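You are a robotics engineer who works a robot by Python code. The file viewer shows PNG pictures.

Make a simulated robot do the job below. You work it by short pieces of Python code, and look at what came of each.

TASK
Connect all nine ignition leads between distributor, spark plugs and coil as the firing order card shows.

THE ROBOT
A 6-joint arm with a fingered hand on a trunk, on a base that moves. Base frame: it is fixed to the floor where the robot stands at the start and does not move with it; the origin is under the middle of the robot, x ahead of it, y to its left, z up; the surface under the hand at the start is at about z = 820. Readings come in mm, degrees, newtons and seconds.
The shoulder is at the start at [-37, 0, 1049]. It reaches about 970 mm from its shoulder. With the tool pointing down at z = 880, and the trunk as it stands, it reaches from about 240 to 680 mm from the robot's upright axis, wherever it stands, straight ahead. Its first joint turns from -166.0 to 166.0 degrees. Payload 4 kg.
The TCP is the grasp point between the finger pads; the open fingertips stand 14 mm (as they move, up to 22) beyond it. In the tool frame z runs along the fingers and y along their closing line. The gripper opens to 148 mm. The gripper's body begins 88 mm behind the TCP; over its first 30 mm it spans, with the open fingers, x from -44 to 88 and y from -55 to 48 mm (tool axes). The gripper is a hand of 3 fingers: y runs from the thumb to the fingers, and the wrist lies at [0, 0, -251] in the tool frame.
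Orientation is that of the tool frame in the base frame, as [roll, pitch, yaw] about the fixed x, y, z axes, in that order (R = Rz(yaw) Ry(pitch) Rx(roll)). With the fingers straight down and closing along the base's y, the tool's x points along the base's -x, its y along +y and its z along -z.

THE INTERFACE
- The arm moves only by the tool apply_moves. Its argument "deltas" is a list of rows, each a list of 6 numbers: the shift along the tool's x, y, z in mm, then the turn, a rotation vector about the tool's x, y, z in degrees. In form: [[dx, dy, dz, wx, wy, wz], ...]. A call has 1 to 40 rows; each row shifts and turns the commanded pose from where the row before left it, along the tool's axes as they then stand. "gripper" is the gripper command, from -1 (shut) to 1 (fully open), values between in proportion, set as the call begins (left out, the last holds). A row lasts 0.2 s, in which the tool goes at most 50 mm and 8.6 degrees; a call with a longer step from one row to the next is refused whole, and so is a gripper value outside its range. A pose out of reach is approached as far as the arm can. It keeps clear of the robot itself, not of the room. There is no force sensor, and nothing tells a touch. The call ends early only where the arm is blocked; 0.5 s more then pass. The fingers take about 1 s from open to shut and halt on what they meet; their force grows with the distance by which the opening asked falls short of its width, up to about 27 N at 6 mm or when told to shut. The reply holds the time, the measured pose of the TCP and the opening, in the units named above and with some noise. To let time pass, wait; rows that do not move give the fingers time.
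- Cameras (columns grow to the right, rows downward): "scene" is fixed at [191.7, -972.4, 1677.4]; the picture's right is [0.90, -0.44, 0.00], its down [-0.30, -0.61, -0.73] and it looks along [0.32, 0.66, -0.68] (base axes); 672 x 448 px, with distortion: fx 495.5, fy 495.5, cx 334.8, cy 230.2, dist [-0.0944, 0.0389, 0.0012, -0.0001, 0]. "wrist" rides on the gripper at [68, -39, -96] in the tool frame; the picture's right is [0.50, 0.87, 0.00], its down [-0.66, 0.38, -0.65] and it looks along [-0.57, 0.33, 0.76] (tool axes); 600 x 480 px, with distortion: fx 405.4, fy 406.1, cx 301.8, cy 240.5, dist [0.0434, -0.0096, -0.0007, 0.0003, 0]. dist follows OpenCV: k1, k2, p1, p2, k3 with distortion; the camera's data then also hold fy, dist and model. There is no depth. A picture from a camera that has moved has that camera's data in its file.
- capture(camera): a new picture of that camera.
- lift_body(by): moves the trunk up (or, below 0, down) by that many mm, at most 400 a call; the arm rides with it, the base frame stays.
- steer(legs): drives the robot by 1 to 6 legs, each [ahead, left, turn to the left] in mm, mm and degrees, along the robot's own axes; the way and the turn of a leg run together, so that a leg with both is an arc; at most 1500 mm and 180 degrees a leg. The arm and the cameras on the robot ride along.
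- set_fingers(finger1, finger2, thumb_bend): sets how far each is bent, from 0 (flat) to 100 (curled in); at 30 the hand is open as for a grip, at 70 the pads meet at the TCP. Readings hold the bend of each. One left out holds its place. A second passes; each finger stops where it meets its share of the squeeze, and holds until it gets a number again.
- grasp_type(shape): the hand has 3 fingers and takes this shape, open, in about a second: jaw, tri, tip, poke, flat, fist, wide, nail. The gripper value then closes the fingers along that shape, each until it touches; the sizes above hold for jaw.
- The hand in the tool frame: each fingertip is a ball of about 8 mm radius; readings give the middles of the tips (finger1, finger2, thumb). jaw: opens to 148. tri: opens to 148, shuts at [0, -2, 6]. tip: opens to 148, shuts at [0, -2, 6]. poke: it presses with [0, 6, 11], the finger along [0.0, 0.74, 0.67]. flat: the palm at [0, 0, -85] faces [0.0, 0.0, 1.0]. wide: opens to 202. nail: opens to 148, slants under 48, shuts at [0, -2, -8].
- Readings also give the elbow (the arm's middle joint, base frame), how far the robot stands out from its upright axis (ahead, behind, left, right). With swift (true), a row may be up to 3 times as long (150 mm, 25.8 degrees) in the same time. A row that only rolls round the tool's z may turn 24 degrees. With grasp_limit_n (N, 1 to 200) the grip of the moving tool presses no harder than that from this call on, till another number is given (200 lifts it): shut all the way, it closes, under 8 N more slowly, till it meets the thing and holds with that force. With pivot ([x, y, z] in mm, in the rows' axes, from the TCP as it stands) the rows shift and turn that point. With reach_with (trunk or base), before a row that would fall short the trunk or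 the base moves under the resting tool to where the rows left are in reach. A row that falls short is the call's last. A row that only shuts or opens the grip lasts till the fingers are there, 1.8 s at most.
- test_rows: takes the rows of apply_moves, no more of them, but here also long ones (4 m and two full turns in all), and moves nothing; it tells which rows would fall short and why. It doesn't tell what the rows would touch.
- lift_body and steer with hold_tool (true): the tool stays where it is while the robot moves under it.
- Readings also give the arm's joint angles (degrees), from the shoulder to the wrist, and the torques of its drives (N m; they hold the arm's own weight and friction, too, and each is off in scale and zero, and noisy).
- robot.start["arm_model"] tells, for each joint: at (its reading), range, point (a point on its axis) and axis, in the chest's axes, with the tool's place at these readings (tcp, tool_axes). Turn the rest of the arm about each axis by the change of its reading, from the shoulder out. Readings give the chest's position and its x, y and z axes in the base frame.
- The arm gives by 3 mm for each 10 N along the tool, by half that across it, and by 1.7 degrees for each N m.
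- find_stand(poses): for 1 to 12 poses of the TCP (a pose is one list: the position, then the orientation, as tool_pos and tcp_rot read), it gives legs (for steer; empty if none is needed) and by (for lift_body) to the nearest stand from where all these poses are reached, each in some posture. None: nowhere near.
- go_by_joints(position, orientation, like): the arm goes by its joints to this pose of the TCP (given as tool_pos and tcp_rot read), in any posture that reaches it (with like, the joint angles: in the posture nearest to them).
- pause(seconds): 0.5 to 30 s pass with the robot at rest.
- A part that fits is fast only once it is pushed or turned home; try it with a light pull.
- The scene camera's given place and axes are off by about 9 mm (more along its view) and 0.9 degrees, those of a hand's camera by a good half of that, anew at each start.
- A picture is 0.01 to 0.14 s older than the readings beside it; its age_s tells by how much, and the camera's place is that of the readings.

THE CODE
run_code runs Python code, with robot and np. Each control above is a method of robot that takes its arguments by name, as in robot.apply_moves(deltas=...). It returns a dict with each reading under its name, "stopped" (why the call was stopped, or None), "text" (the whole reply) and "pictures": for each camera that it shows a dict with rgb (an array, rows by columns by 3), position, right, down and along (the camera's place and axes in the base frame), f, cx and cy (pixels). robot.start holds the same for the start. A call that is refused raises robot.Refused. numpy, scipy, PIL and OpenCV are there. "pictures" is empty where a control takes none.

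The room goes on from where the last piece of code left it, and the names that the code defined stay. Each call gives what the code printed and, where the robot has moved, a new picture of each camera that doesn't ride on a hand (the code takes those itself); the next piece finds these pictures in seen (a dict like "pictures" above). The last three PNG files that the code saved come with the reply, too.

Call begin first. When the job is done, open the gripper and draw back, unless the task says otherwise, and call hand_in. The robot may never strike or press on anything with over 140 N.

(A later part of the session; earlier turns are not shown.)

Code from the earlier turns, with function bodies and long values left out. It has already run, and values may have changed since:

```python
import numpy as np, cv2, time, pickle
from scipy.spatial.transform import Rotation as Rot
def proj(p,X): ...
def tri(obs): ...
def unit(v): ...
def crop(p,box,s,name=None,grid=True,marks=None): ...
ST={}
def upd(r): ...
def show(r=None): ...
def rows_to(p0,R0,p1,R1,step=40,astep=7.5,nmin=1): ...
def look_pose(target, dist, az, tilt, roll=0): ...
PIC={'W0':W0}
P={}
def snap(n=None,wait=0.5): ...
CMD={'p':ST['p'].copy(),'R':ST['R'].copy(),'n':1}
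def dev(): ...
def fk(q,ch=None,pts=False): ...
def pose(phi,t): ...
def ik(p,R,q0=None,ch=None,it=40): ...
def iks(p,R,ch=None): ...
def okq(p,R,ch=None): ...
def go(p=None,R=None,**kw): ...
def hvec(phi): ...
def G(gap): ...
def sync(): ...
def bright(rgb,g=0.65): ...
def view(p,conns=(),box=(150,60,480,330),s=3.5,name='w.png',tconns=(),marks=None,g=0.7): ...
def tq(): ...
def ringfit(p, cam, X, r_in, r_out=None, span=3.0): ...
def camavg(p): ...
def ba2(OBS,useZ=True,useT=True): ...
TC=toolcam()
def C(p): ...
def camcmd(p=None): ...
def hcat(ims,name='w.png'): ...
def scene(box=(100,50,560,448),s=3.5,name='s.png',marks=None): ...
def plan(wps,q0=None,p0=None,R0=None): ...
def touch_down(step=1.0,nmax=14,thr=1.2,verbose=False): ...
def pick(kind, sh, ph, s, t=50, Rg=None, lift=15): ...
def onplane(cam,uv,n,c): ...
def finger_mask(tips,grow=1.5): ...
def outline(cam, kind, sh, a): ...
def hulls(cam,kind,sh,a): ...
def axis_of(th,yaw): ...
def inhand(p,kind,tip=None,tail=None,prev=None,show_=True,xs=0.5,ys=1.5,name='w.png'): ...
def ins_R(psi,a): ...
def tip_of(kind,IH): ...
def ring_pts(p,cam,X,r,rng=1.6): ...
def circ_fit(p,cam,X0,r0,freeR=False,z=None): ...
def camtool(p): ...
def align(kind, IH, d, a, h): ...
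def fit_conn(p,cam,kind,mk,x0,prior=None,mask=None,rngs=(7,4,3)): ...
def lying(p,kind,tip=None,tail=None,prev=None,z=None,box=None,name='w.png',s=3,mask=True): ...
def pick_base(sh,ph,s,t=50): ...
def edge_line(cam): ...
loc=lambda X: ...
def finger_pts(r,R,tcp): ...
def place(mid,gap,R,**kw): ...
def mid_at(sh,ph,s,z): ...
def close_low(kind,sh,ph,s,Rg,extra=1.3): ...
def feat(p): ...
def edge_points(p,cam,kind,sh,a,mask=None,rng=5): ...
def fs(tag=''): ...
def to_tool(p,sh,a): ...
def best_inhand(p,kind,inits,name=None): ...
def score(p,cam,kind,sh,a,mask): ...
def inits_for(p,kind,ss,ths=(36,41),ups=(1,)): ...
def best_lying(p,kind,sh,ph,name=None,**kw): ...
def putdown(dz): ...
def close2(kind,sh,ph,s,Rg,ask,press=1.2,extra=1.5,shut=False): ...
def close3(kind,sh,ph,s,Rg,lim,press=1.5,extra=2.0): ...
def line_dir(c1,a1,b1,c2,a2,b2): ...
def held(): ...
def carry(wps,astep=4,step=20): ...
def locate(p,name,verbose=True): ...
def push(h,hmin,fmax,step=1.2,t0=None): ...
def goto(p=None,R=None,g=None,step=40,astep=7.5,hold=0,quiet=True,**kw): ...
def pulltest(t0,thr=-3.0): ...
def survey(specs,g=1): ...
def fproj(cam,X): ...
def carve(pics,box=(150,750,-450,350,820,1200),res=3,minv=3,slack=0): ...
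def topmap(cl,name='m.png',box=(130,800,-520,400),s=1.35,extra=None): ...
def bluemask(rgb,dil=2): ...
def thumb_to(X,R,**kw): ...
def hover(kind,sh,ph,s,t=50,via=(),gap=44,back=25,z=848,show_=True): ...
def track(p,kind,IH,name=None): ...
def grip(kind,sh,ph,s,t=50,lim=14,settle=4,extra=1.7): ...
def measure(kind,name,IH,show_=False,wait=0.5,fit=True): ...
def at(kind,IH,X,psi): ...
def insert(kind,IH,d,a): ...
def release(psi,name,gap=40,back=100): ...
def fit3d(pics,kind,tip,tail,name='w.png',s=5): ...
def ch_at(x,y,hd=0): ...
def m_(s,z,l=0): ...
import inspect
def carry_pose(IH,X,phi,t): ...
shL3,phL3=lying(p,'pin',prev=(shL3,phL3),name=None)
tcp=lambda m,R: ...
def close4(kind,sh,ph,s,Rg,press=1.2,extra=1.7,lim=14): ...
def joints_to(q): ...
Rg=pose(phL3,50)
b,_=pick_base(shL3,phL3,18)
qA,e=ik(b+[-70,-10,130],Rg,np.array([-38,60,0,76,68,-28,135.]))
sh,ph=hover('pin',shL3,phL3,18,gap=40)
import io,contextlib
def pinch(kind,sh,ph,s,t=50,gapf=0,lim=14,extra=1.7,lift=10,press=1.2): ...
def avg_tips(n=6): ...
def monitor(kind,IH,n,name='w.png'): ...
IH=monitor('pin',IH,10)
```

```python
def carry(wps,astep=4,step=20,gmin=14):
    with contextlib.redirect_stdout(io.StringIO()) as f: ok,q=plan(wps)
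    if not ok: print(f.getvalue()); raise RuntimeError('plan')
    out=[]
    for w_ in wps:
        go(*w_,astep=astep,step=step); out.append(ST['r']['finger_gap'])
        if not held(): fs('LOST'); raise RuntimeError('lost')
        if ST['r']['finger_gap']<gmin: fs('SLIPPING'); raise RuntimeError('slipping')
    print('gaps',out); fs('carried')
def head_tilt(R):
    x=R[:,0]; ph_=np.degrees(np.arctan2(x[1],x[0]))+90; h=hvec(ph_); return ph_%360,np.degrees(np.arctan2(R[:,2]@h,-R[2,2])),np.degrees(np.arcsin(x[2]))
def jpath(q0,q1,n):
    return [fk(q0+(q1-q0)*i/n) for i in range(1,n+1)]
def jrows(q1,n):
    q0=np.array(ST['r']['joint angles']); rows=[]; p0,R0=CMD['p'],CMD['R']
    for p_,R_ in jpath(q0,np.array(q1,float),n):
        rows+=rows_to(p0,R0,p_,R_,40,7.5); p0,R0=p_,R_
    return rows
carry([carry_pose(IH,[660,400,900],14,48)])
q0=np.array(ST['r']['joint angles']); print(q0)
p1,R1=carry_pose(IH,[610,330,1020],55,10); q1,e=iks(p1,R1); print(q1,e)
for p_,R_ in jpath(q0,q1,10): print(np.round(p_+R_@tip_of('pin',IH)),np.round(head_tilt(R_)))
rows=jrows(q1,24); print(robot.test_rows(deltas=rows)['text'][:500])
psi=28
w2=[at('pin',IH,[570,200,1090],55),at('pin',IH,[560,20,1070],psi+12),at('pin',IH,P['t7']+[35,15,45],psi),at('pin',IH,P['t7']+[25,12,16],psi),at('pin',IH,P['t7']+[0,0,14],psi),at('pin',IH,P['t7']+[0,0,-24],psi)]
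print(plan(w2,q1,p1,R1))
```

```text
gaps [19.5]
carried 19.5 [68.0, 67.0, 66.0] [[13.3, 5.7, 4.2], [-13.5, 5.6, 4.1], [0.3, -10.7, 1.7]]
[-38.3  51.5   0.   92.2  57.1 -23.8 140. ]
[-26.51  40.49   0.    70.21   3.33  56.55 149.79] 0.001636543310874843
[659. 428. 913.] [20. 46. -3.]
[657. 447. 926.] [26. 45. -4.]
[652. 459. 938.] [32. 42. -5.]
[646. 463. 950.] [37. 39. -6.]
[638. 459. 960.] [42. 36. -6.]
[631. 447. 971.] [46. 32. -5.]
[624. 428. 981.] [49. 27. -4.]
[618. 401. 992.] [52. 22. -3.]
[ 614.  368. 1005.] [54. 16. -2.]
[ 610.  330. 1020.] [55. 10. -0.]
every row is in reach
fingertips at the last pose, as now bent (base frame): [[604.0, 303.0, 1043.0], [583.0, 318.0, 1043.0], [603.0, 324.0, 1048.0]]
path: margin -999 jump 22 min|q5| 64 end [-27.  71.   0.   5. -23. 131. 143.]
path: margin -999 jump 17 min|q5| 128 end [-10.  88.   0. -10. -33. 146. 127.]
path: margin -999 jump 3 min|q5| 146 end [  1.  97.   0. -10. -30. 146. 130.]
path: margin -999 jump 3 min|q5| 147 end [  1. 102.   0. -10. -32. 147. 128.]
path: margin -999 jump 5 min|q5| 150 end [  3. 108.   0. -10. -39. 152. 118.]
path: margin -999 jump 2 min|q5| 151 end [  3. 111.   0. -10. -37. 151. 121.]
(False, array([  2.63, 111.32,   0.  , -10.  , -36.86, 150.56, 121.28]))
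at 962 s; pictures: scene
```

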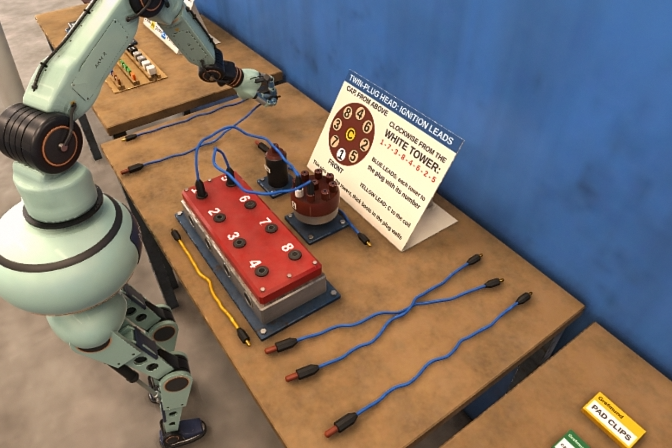

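```python
w2=[carry_pose(IH,[550,200,1090],50,-5),carry_pose(IH,[550,20,1075],psi+10,-25),at('pin',IH,P['t7']+[35,15,45],psi),at('pin',IH,P['t7']+[25,12,16],psi),at('pin',IH,P['t7']+[0,0,14],psi),at('pin',IH,P['t7']+[0,0,-24],psi)]
ok,_=plan(w2,q1,p1,R1)
if ok:
    r=upd(robot.apply_moves(deltas=rows)); print(r['stopped']); sync(); show()
```

```text
path: margin 19 jump 3 min|q5| 59 end [-21.  29.   0.  77.  -4.  74. 153.]
path: margin 20 jump 3 min|q5| 77 end [ -7.  38.   0.  66. -13.  93. 152.]
path: margin 16 jump 4 min|q5| 94 end [  1.  52.   0.  56. -17.  99. 153.]
path: margin 18 jump 3 min|q5| 94 end [  1.  52.   0.  61. -17.  94. 154.]
path: margin 17 jump 5 min|q5| 90 end [  3.  48.   0.  70. -17.  90. 155.]
path: margin 16 jump 2 min|q5| 86 end [  3.  52.   0.  70. -17.  86. 156.]
None
t 967.1 pos [595.9, 313.8, 1048.2] rot [-169.7, -0.1, -35.2] gap 19.9 bend [68.0, 67.0, 66.0] 
  tips [[13.3, 5.7, 4.2], [-13.5, 5.6, 4.1], [0.3, -10.7, 1.7]] 
  q [-26.6, 39.7, 0.0, 71.7, 3.4, 55.5, 150.0] base [28.7, 5.7, 0.2] trunk [-312.0, 5.0]
at 967 s; pictures: scene
```

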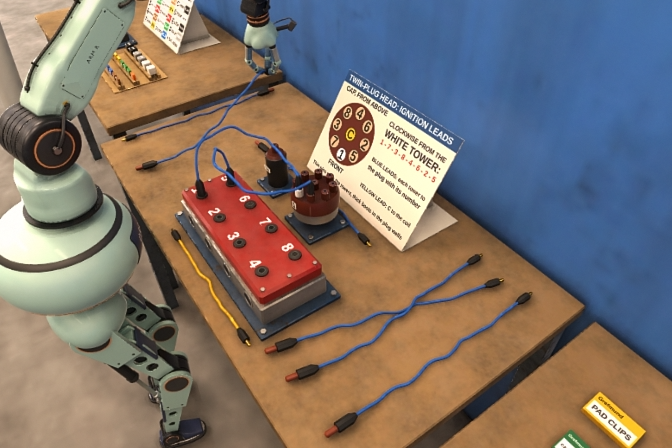

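```python
carry(w2[:3]); sync()
IH,d,a=measure('pin','t7',IH,True)
scene(box=(130,90,400,270),s=3.8,name='s.png');
```

```text
LOST 0.0 [69.0, 69.0, 70.0] [[6.9, 4.3, 6.7], [-7.2, 4.2, 6.9], [0.4, -8.5, 6.7]]
Traceback (most recent call last):
  File "code136", line 2, in <module>
    carry(w2[:3]); sync()
    ~~~~~^^^^^^^^
  File "code134", line 8, in carry
    if not held(): fs('LOST'); raise RuntimeError('lost')
                               ^^^^^^^^^^^^^^^^^^^^^^^^^^
RuntimeError: lost
at 976 s; pictures: scene
```

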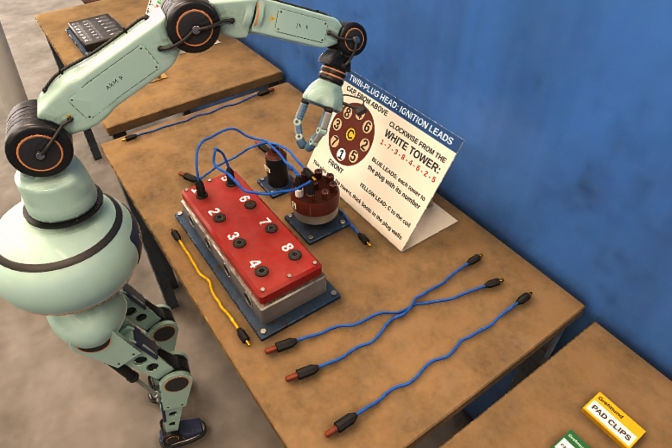

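```python
print(CMD['p'], ST['r']['time'])
p=snap('lost'); scene(box=(150,100,380,260),s=4.5,name='s.png'); crop(bright(p['rgb'],0.7),(0,0,600,480),1.7,'w.png')
```

```text
[ 555.67  -75.89 1035.4 ] 976.0
at 978 s; pictures: scene, s.png, w.png
```

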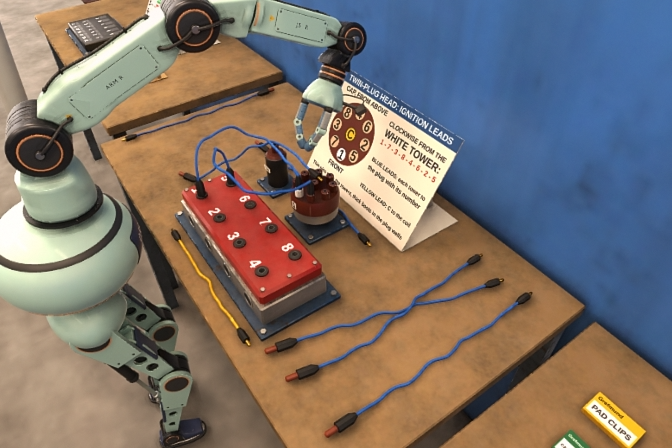

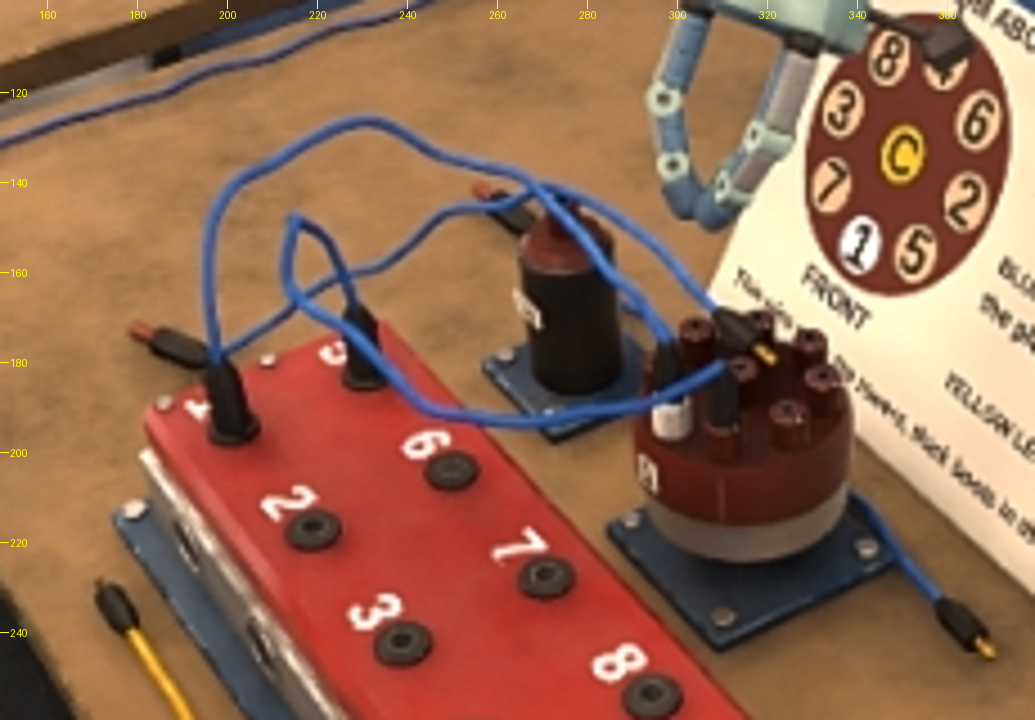

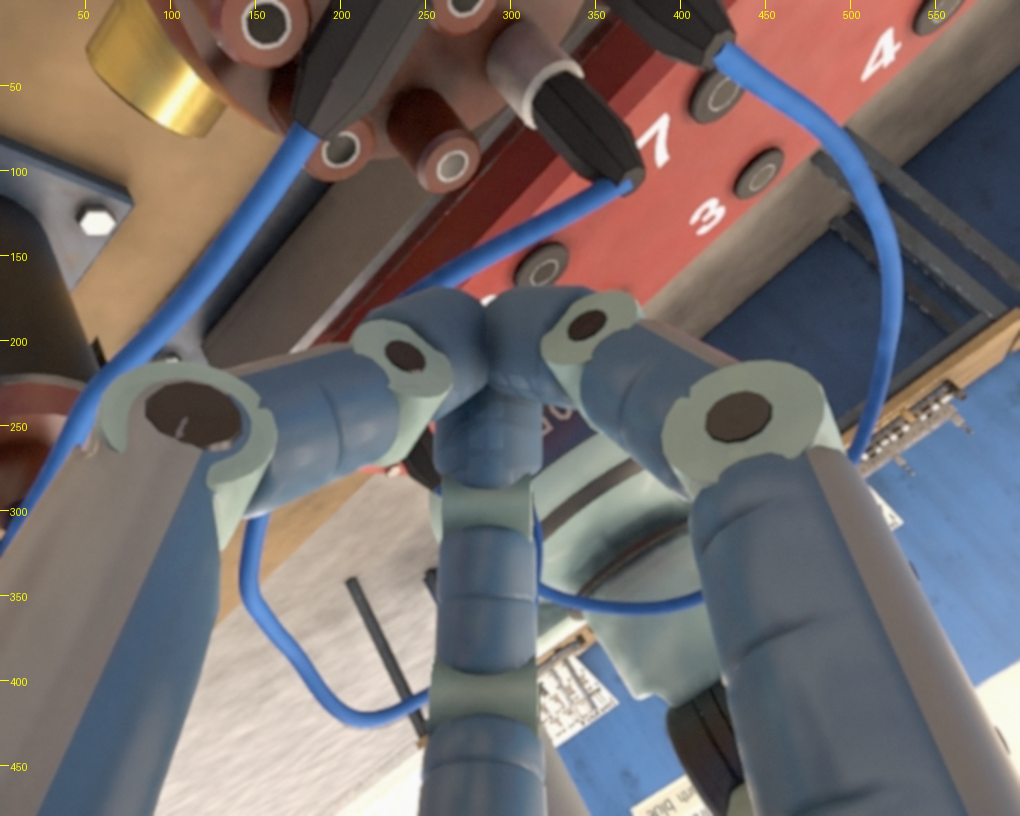

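```python
go(CMD['p']+[-20,10,90],carry_pose(IH,[0,0,0],40,-10)[1],g=1,grasp_limit_n=200)
tg=[545,-90,965]
for az,t in [(0,20),(-30,25),(-60,25),(-90,25),(-120,25),(-150,25),(180,25),(30,25),(60,25)]:
    p_,R_=look_pose(tg,260,az,t); print(az,t,np.round(p_),np.round(head_tilt(R_)),okq(p_,R_))
```

```text
0 20 [ 495.  -90. 1092.] [238.  11.  18.]   81/  83/ -69
-30 25 [ 492.  -60. 1087.] [209.   8.  14.]   89/  75/ -43
-60 25 [ 515.  -38. 1087.] [179.   8.  14.]   89/  71/ -16
-90 25 [ 545.  -29. 1087.] [149.   8.  14.]   90/  64/   9
-120 25 [ 575.  -37. 1087.] [119.   8.  14.]   91/  55/  38
-150 25 [ 597.  -60. 1087.] [89.  8. 14.]   92/  47/  69
180 25 [ 606.  -90. 1087.] [59.  8. 14.]   92/  43/ 106
30 25 [ 493. -120. 1087.] [269.   8.  14.]   89/  72/ -96
60 25 [ 515. -143. 1087.] [299.   8.  14.]   90/  66/-122
at 979 s; pictures: scene
```

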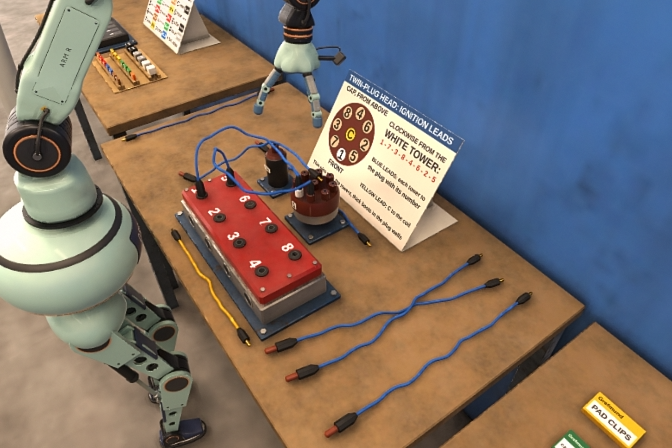

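```python
tg=[545,-70,965]
V=survey([(tg,280,-150,25),(tg,280,-90,28),(tg,280,-30,25),(tg,280,35,28)])
for i,p in enumerate(V): PIC['v%d'%i]=p
from PIL import Image
ims=[crop(bright(p['rgb'],0.75),(120,60,480,400),1.9) for p in V]
W=Image.new('RGB',(ims[0].width*2,ims[0].height*2))
for i,I in enumerate(ims): W.paste(I,((i%2)*I.width,(i//2)*I.height))
W.save('w.png')
```

```text
at 990 s; pictures: scene, w.png
```

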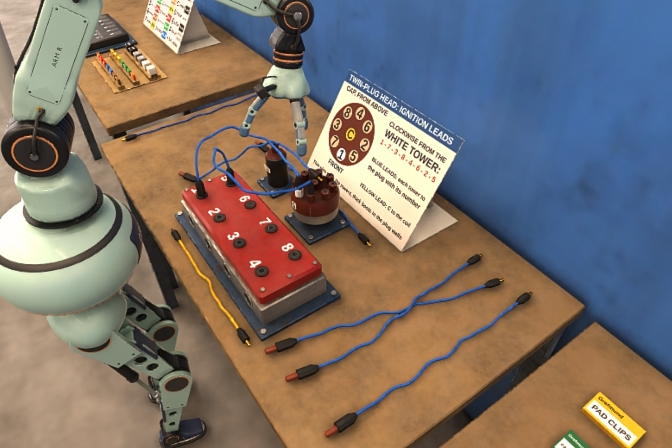

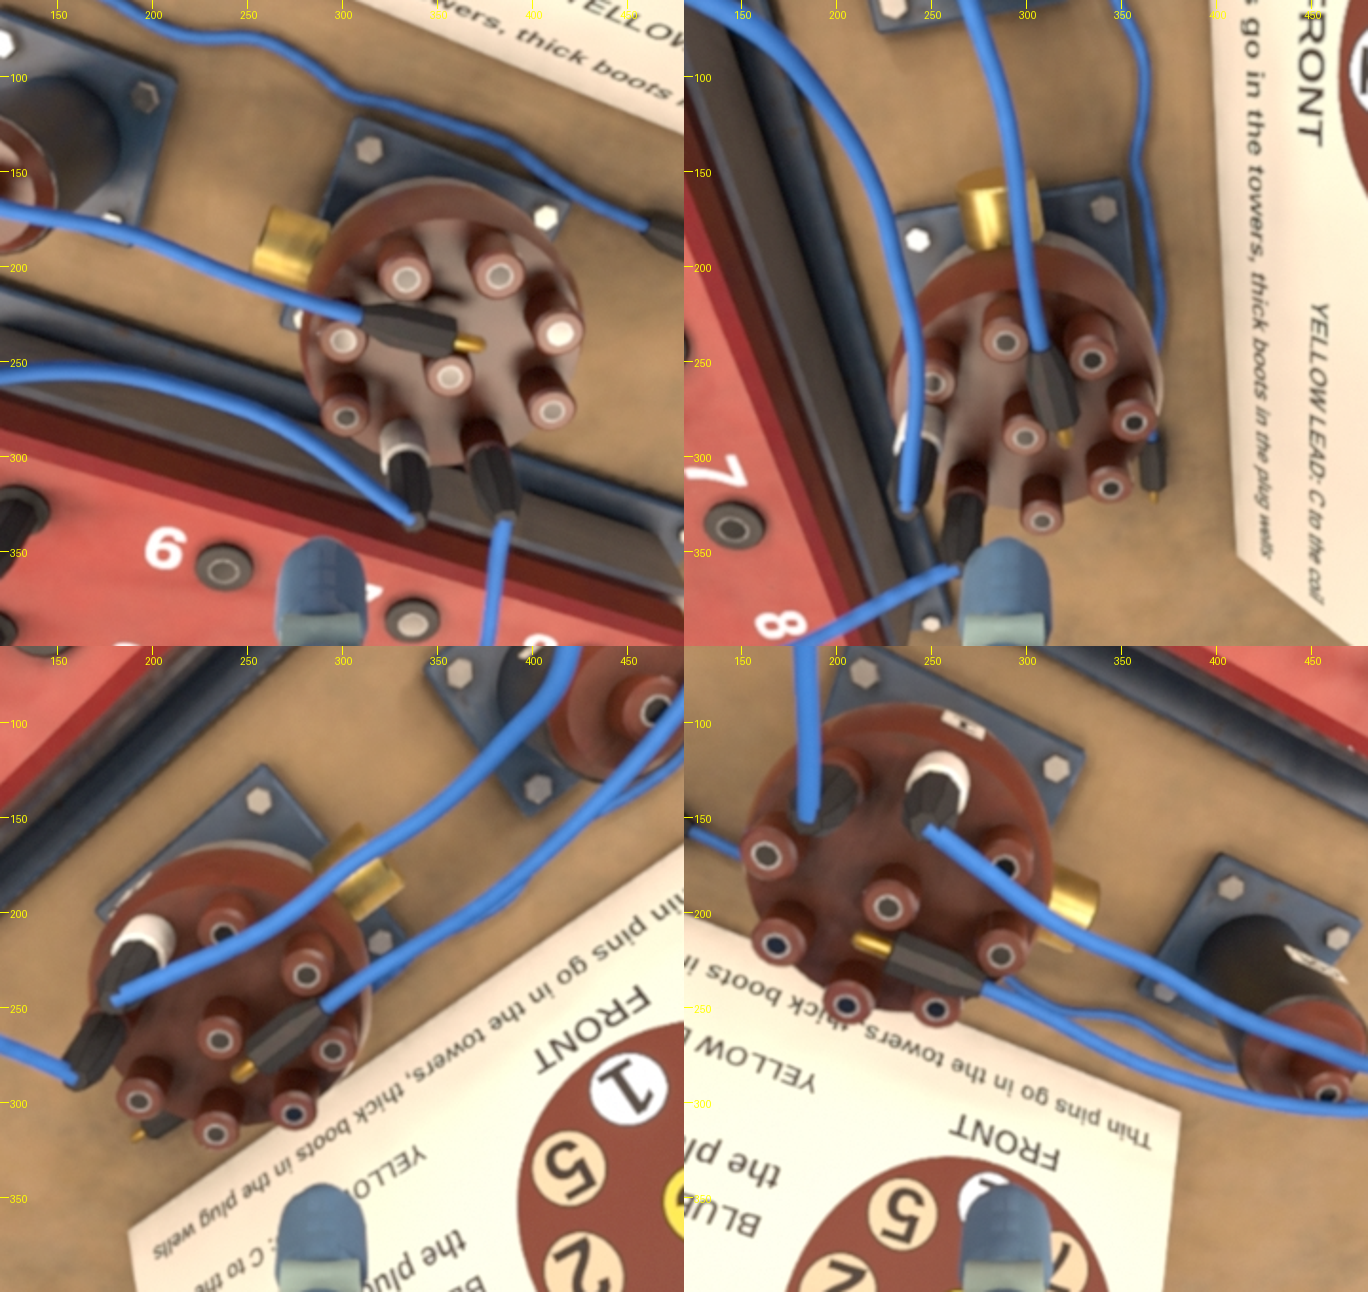

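```python
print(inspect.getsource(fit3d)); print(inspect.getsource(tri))
tips_=[(374.7,242.1),(321.1,295.3),(243.2,287.9),(208.9,213.7)];tails_=[(310.5,226.3),(307.4,242.6),(290.5,249.5),(278.9,240.5)]
try:
    A=tri([C(p) for p in V],tips_); B=tri([C(p) for p in V],tails_); print(A,B)
except Exception as e: print('ERR',e)
```

```text
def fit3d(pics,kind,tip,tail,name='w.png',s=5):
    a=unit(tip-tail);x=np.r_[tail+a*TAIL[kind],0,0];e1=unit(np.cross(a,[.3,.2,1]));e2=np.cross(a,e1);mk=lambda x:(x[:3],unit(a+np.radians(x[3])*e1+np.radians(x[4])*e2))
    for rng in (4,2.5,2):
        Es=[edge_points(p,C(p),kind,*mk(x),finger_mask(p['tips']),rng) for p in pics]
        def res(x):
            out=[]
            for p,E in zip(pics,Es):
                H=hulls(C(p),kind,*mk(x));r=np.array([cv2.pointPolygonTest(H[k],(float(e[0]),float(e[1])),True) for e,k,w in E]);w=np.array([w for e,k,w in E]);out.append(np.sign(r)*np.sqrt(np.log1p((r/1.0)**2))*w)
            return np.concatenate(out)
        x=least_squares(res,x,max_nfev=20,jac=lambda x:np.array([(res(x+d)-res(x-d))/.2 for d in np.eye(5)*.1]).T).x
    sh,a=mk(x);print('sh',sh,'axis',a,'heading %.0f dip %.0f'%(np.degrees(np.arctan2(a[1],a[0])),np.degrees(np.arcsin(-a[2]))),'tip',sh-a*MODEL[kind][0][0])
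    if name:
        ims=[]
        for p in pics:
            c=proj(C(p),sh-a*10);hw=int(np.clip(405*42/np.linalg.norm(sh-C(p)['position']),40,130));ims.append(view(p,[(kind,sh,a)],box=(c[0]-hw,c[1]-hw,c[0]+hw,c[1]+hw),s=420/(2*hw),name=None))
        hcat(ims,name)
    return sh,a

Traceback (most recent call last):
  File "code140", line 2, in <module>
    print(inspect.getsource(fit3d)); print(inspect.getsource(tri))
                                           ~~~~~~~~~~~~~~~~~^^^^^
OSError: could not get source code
at 990 s; pictures: none, as the robot has not moved
```

```python
from scipy.optimize import least_squares
def tri2(pics,pxs,x0=(500,0,950)):
    r=least_squares(lambda X:np.concatenate([proj(C(p),X)-np.array(q) for p,q in zip(pics,pxs) if q is not None]),np.array(x0,float)); return r.x,np.round(np.abs(r.fun).max(),1)
tips_=[(374.7,242.1),(321.1,295.3),(243.2,287.9),(208.9,213.7)];tails_=[(310.5,226.3),(307.4,242.6),(290.5,249.5),(278.9,240.5)]
A,ea=tri2(V,tips_);B,eb=tri2(V,tails_);print(A,ea,B,eb,np.linalg.norm(A-B))
sh3,a3=fit3d(V,'pin',A,B)
for n in ['t3','t8','tC','t7','t4','coil']: print(n,P[n])
```

```text
[ 567.59 -123.85  958.07] 0.5 [556.33 -75.7  962.2 ] 1.9 49.612288743756835
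sh [ 564.05 -110.05  958.98] axis [ 0.23 -0.97 -0.03] heading -77 dip 1 tip [ 567.12 -122.98  958.64]
t3 [542.97 -76.53 957.13]
t8 [575.52 -84.17 957.13]
tC [ 550.01 -119.65  957.13]
t7 [514.54 -94.14 957.13]
t4 [ 593.14 -112.6   957.13]
coil [519.64  66.69 957.08]
at 990 s; pictures: w.png
```

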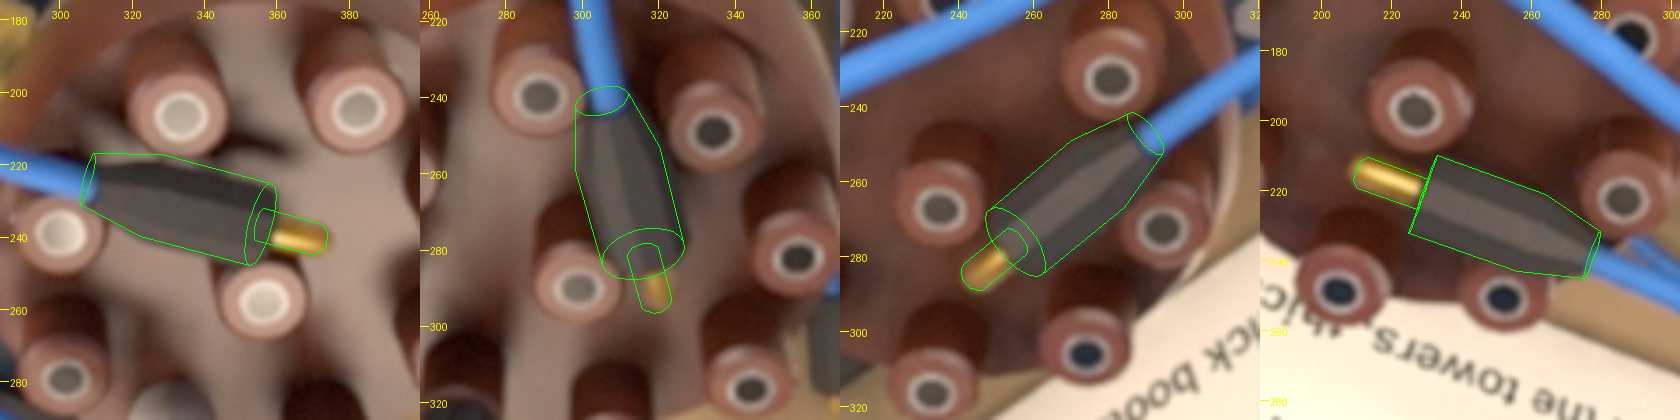

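```python
from scipy import ndimage as ndi
def cmask(p,col='blue'):
    I=p['rgb'].astype(float);r,g,b=I[...,0],I[...,1],I[...,2]
    if col=='blue': return (b>r*1.9)&(b>g*1.25)&(b>90)
    return (r>b*2.6)&(g>b*2.0)&(r>140)&(g>0.68*r)
def trace(pics,X,d,n=20,step=10,col='blue',rad=5):
    D=[]
    for p in pics:
        m=cmask(p,col); D.append(ndi.gaussian_filter(ndi.distance_transform_edt(m)-ndi.distance_transform_edt(~m),0.8))
    out=[np.array(X,float)];d=unit(np.array(d,float))
    for k in range(n):
        e1=unit(np.cross(d,[.1,.05,1]));e2=np.cross(d,e1);g=np.arange(-rad,rad+.1,.5);U,W_=[x.ravel() for x in np.meshgrid(g,g)]
        Q=out[-1]+d*step+U[:,None]*e1+W_[:,None]*e2;sc=-0.01*(U**2+W_**2);nv=0
        for p,Dm in zip(pics,D):
            q=np.array([proj(C(p),x) for x in Q]) if False else proj(C(p),Q)
            if (q.min()<2) or q[:,0].max()>597 or q[:,1].max()>477: continue
            v=ndi.map_coordinates(Dm,[q[:,1],q[:,0]],order=1)
            if v.max()>0.5: sc=sc+np.clip(v,-3,10); nv+=1
        if nv<2: break
        x=Q[np.argmax(sc)];d=unit(d*0.4+unit(x-out[-1])*0.6);out.append(x)
    return np.array(out)
tail3=sh3-a3*35.3
try:
    T3=trace(V,tail3,-a3,26); print(np.round(T3,1))
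except Exception as e:
    import traceback; traceback.print_exc()
```

```text
[[555.9 -75.7 959.9]
 [553.8 -66.  962.1]
 [552.5 -56.  962.5]
 [551.4 -46.1 964.2]
 [550.1 -36.3 965.5]
 [549.3 -26.4 966.8]
 [548.2 -16.4 967.1]
 [547.5  -6.4 966.3]
 [546.    3.5 965.2]
 [543.3  13.2 964.1]
 [540.7  22.9 963.6]
 [537.4  32.4 964.1]
 [534.2  41.9 965.7]
 [530.7  51.6 963.1]
 [527.3  60.9 961.6]
 [522.7  69.8 960.9]
 [518.1  78.7 960. ]
 [514.   87.6 957. ]
 [511.6  96.1 950.3]
 [508.7 103.1 943. ]
 [505.4 110.1 936.6]
 [500.7 117.  931. ]
 [494.7 124.  926.5]]
at 990 s; pictures: none, as the robot has not moved
```

```python
Rc=pose(278,42); cc=np.array([553.1,-59,962.4]); tcpc=lambda c,R: c-R@np.array([0,0,6.])
go(tcpc(cc+[0,25,110],Rc),Rc,g=G(24),astep=6); go(tcpc(cc+[0,8,28],Rc),Rc,g=G(24),step=15); sync()
p=snap('cage0'); cam=C(p)
view(p,[('pin',sh3,a3)],box=(130,30,480,350),s=2.8,marks=[tuple(proj(cam,x)) for x in T3[:8]])
```

```text
at 994 s; pictures: scene, w.png
```

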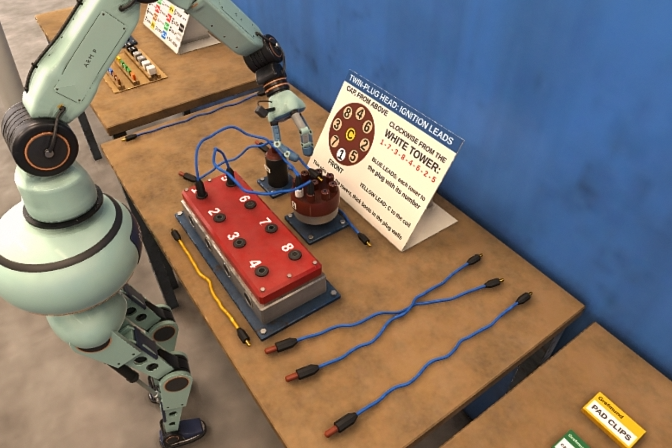

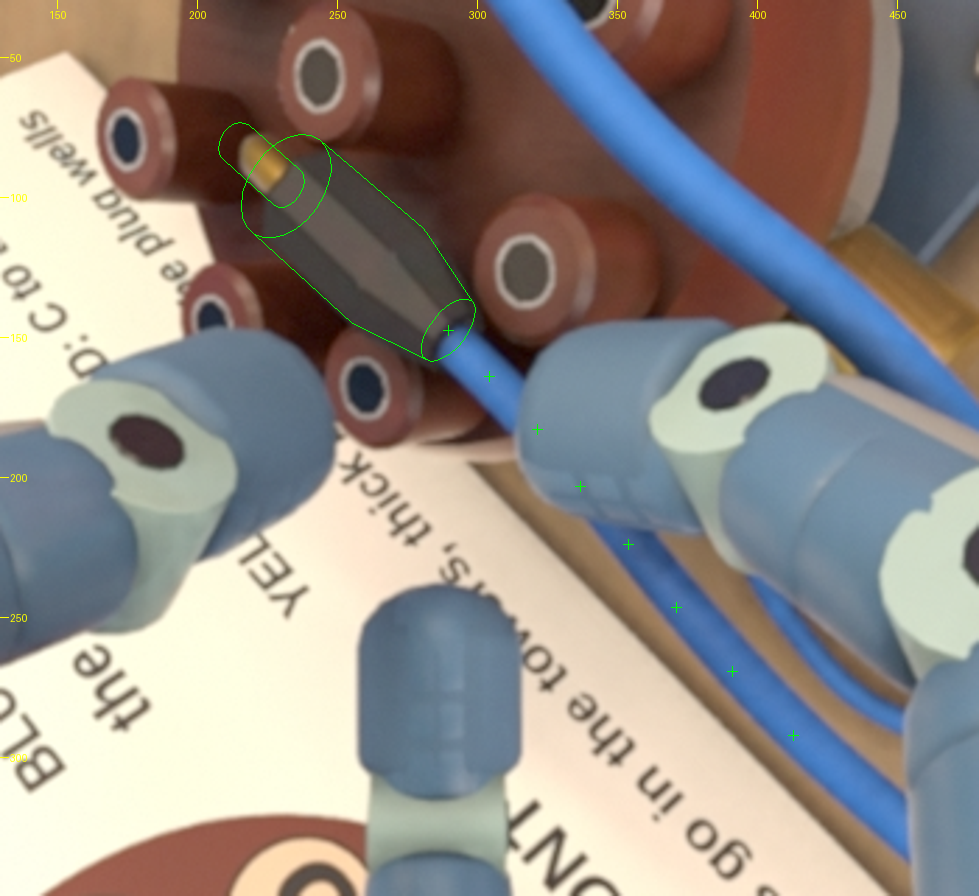

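```python
cc=np.array([552.8,-58,962.4])
go(tcpc(cc+[0,2,12],Rc),Rc,g=G(19),step=5,hold=2); go(tcpc(cc,Rc),step=3,hold=2); print(dev()); fs('open')
p=snap('cage1'); I1=view(p,box=(170,80,420,330),s=2.6,name=None)
goto(g=-1,grasp_limit_n=8,hold=6); fs('shut')
p=snap('cage2'); I2=view(p,box=(170,80,420,330),s=2.6,name=None); hcat([I1,I2])
```

```text
(array([ 2.06,  0.32, -0.46]), array([ 0.1 ,  0.01, -0.  ]))
open 19.2 [65.0, 65.0, 65.0] [[14.7, 8.5, 6.1], [-14.8, 8.7, 6.1], [-0.3, -18.2, 6.2]]
shut 0.4 [68.0, 68.0, 70.0] [[8.9, 5.5, 8.5], [-8.3, 6.1, 8.2], [-0.3, -7.9, 7.4]]
at 1000 s; pictures: scene, w.png
```

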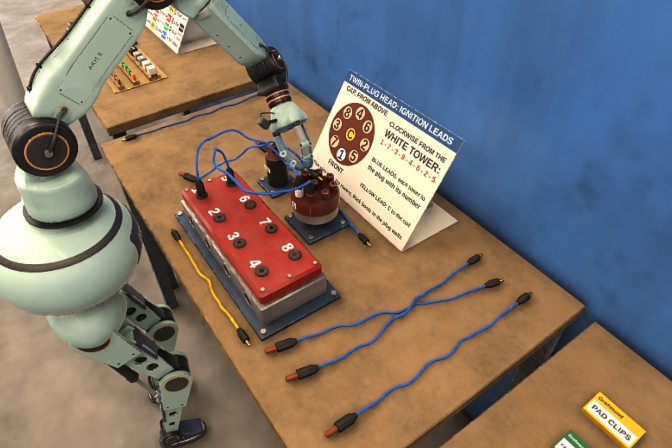

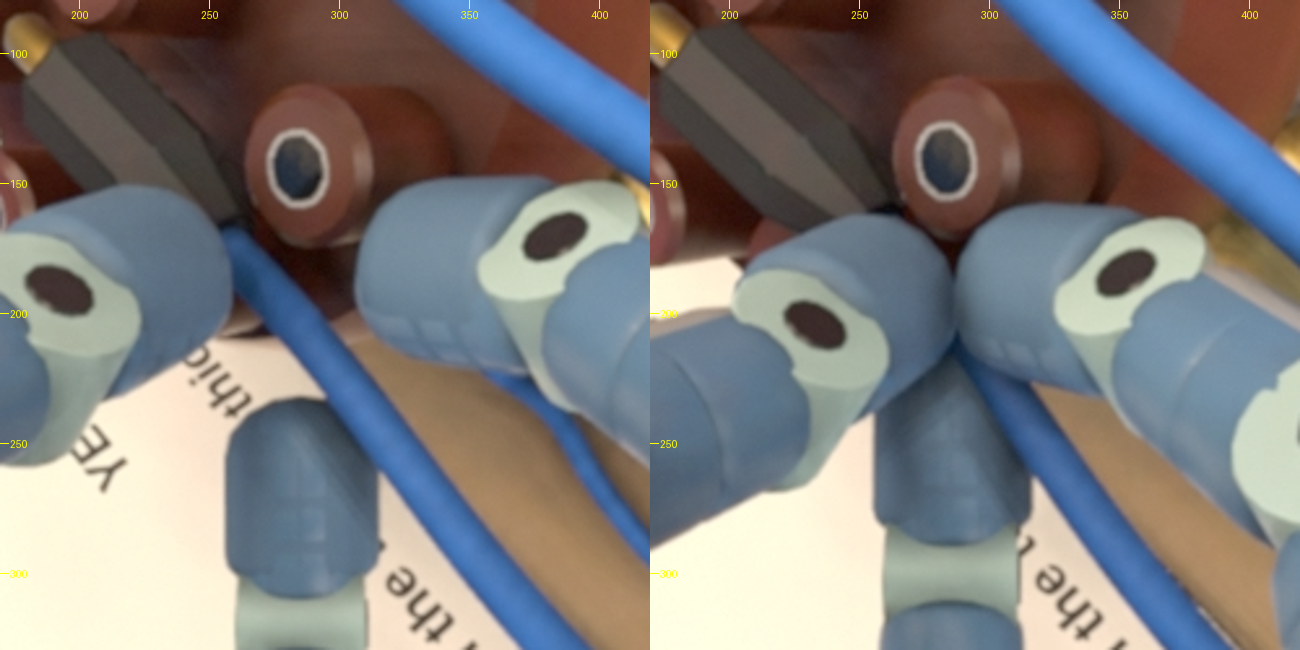

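```python
goto(CMD['p']+[0,0,20],step=3); p=snap('cage3',1); I1=view(p,box=(130,40,420,330),s=2.2,name=None); fs()
p=snap('cage4',4); I2=view(p,box=(130,40,420,330),s=2.2,name=None); hcat([I1,I2]); fs()
scene(box=(250,110,370,220),s=7,name='s.png');
```

```text
0.4 [68.0, 68.0, 70.0] [[8.9, 5.5, 8.5], [-8.3, 6.1, 8.2], [-0.3, -7.9, 7.4]]
 0.4 [68.0, 68.0, 70.0] [[8.9, 5.5, 8.5], [-8.3, 6.1, 8.2], [-0.3, -7.9, 7.4]]
at 1006 s; pictures: scene, w.png, s.png
```

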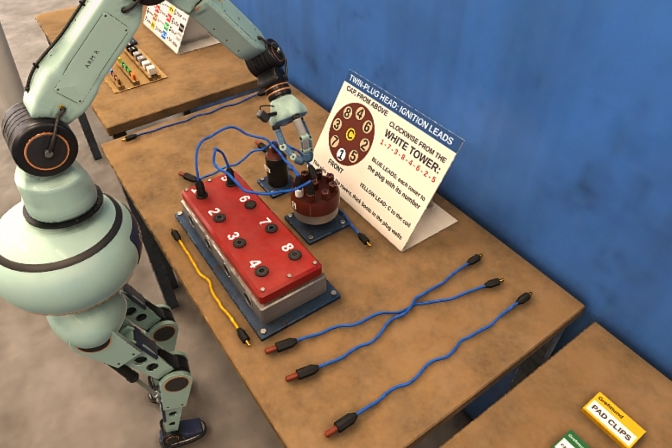

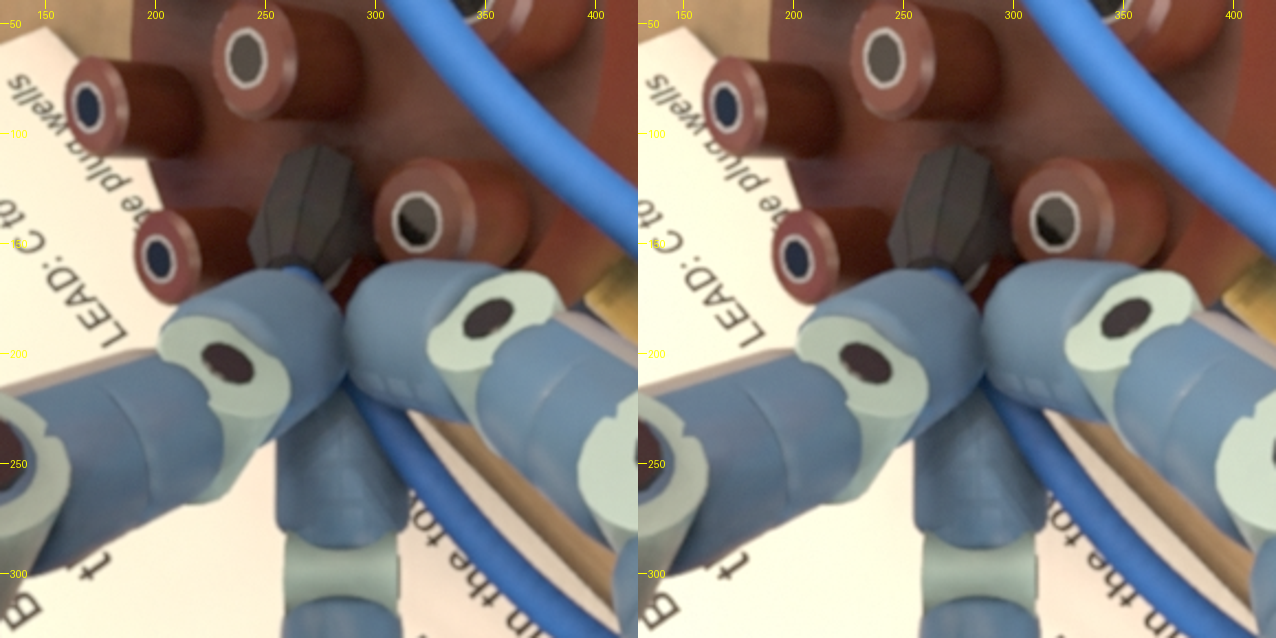

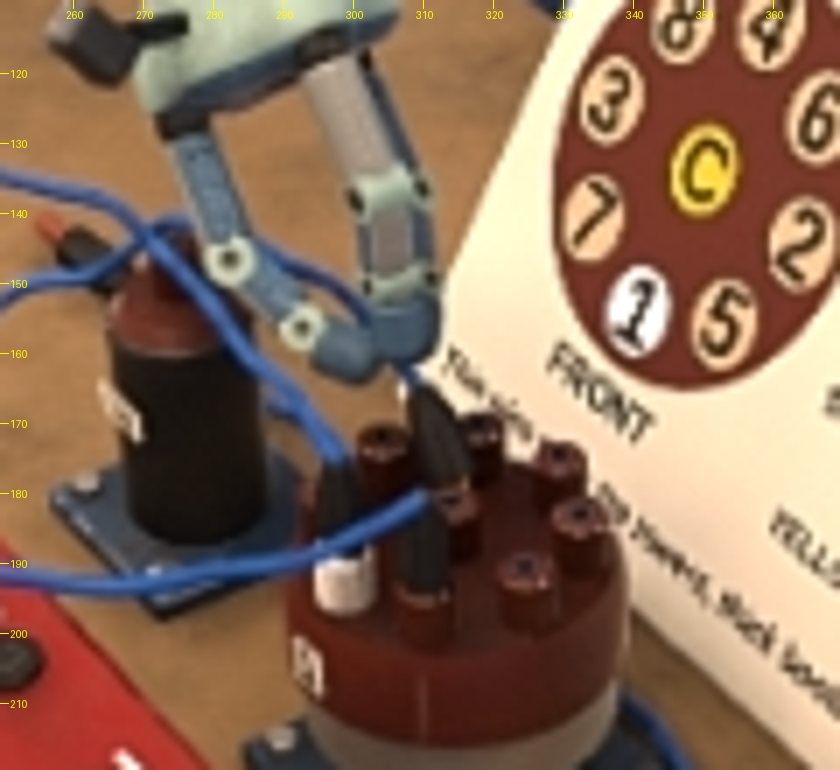

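```python
goto(CMD['p']+[0,0,50],step=5); p=snap('cage5',2); I1=view(p,box=(130,40,480,390),s=2.4,name='w.png'); fs()
ps=scene(box=(250,100,370,210),s=7,name='s.png');
```

```text
0.4 [68.0, 68.0, 70.0] [[8.9, 5.5, 8.5], [-8.3, 6.1, 8.2], [-0.3, -7.9, 7.4]]
at 1011 s; pictures: scene, w.png, s.png
```

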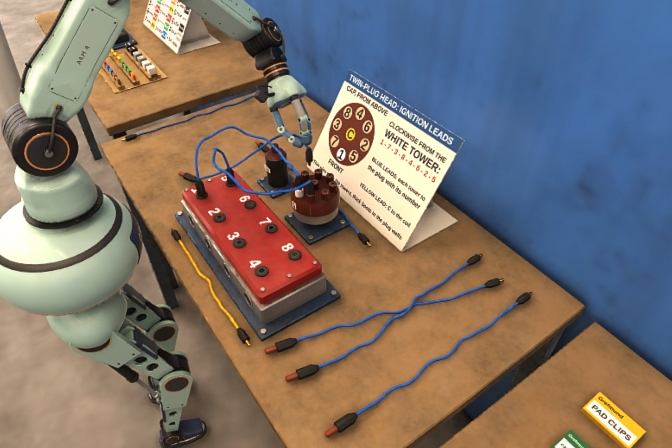

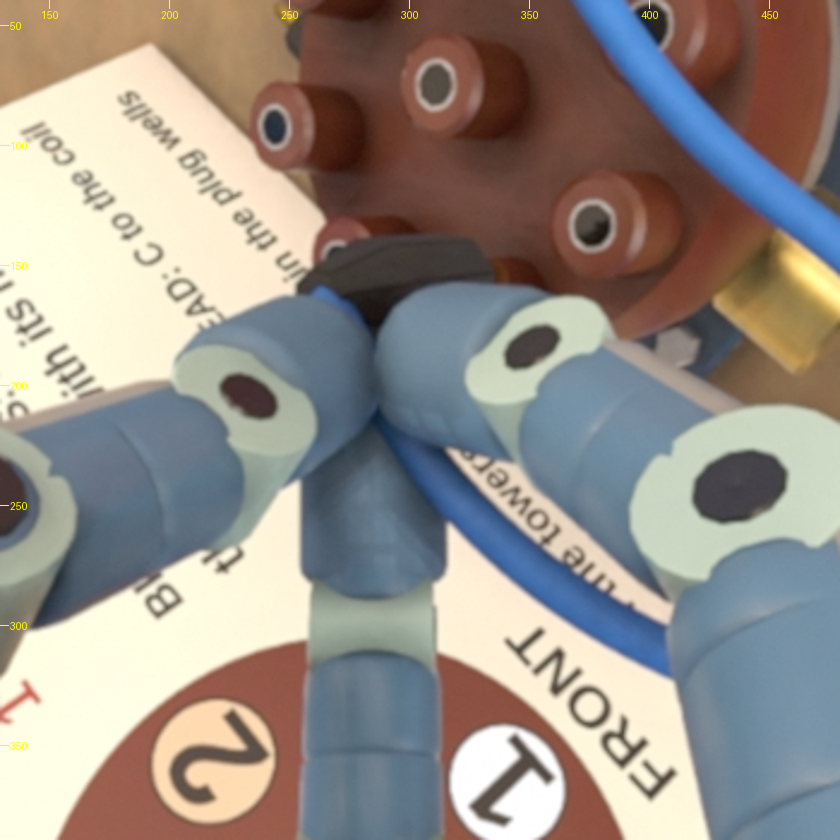

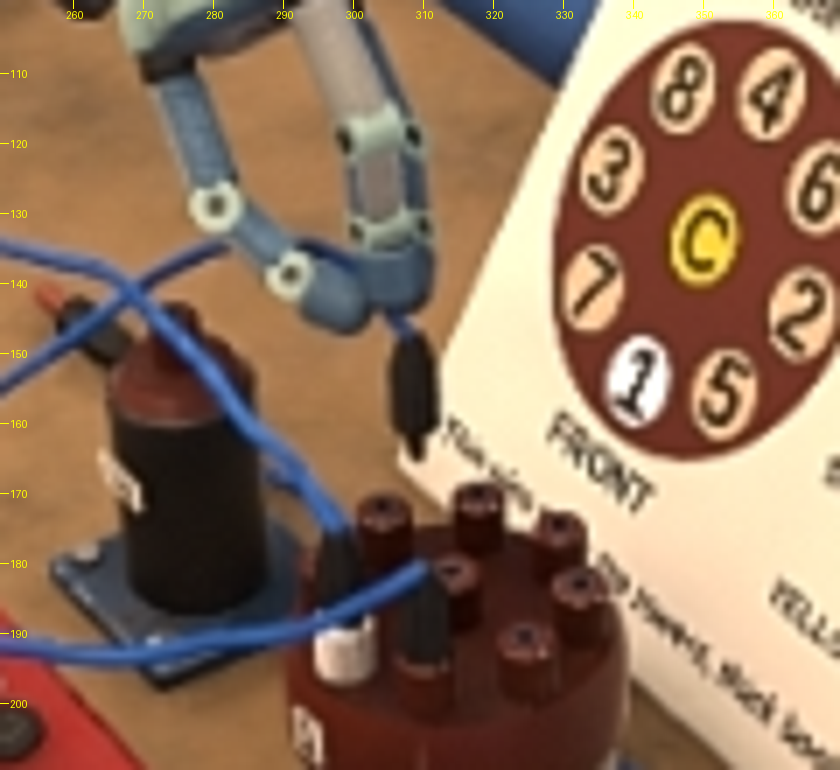

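```python
def hang(p,J0=None,tail_px=None,name='w.png',free=False,box=(220,100,400,240),xs=1.0):
    cam,t,R=camtool(p); dn=R.T@np.array([0,0,-1.])
    if J0 is None: J0=onplane(TC,tail_px,[1,0,0],0.)
    e1=unit(np.cross(dn,[1,0,0]));e2=np.cross(dn,e1)
    def mk(x):
        a=unit(dn+np.radians(x[3])*e1+np.radians(x[4])*e2); return x[:3]+a*35.3,a
    sa=15 if free else 0.3
    prior=lambda x:np.array([x[0]/xs,x[3]/sa,x[4]/sa])*3
    x,E,r=fit_conn(p,TC,'pin',mk,np.r_[J0,0,0],prior,finger_mask(p['tips']),rngs=(5,3,2))
    sh,a=mk(x); print('hang J',x[:3],'ang',x[3:],'res %.2f n %d score %.0f'%(r,len(E),score(p,TC,'pin',sh,a,finger_mask(p['tips']))),'tip world',t+R@(sh+a*13.3))
    if name: view(p,tconns=[('pin',sh,a)],box=box,s=5,name=name,g=0.55)
    return x[:3],(sh,a)
J,HH=hang(PIC['cage5'],tail_px=(261,160))
```

```text
hang J [  0.   -11.3   23.41] ang [0. 0.] res 0.18 n 59 score 51 tip world [556.67 -76.9  977.68]
at 1011 s; pictures: w.png
```

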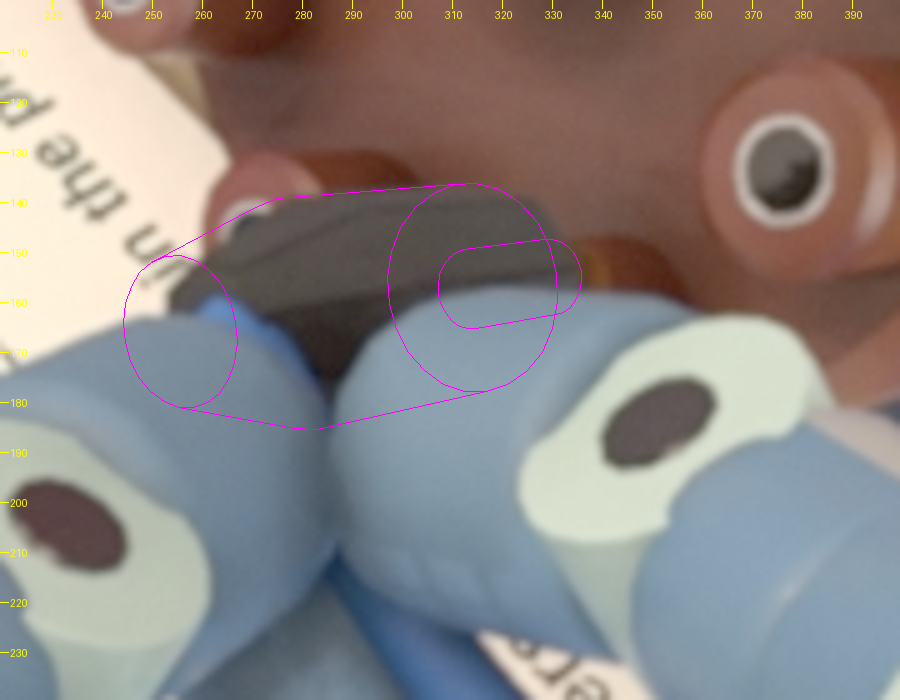

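```python
def hang_at(J,tipw,ph,t):
    R=pose(ph,t); return (np.array(tipw,float)+[0,0,48.6]-R@J,R)
def best_hang(p,J,name='w.png',**kw):
    best=None;cam,t,R=camtool(p); dn=R.T@np.array([0,0,-1.])
    for d in (0,2,-2,4,-4):
        with contextlib.redirect_stdout(io.StringIO()): j,H=hang(p,J+dn*d,name=None,**kw)
        sc=score(p,TC,'pin',*H,finger_mask(p['tips']))
        if best is None or sc>best[0]: best=(sc,j)
    return hang(p,best[1],name=name,**kw)
J=onplane(TC,(262,165),[1,0,0],0.); print(J)
w_=hang_at(J,P['t6']+[0,0,20],290,28); ok,q=plan([w_])
if ok:
    go(*w_,step=6,astep=1.5); sync(); p=snap('hang',2.5); fs()
    J,HH=best_hang(p,J,box=(200,70,400,230)); X=locate(p,'t6')
    scene(box=(260,110,380,220),s=6,name='s.png');
```

```text
[ 0.   -9.03 25.96]
path: margin 47 jump 13 min|q5| 45 end [  3.  28.   0.  98. -38.  45. -86.]
 0.4 [68.0, 68.0, 70.0] [[8.9, 5.5, 8.5], [-8.3, 6.1, 8.2], [-0.3, -7.9, 7.4]]
hang J [ 0.   -9.38 20.51] ang [0. 0.] res 0.15 n 58 score 42 tip world [ 586.12 -142.06  981.97]
rings [('t3', np.float64(4.29)), ('t6', np.float64(4.29)), ('t2', np.float64(4.29)), ('tC', np.float64(4.3))] off [ 0.57  0.91 -0.6 ] rms 0.17
at 1020 s; pictures: scene, w.png, s.png
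```

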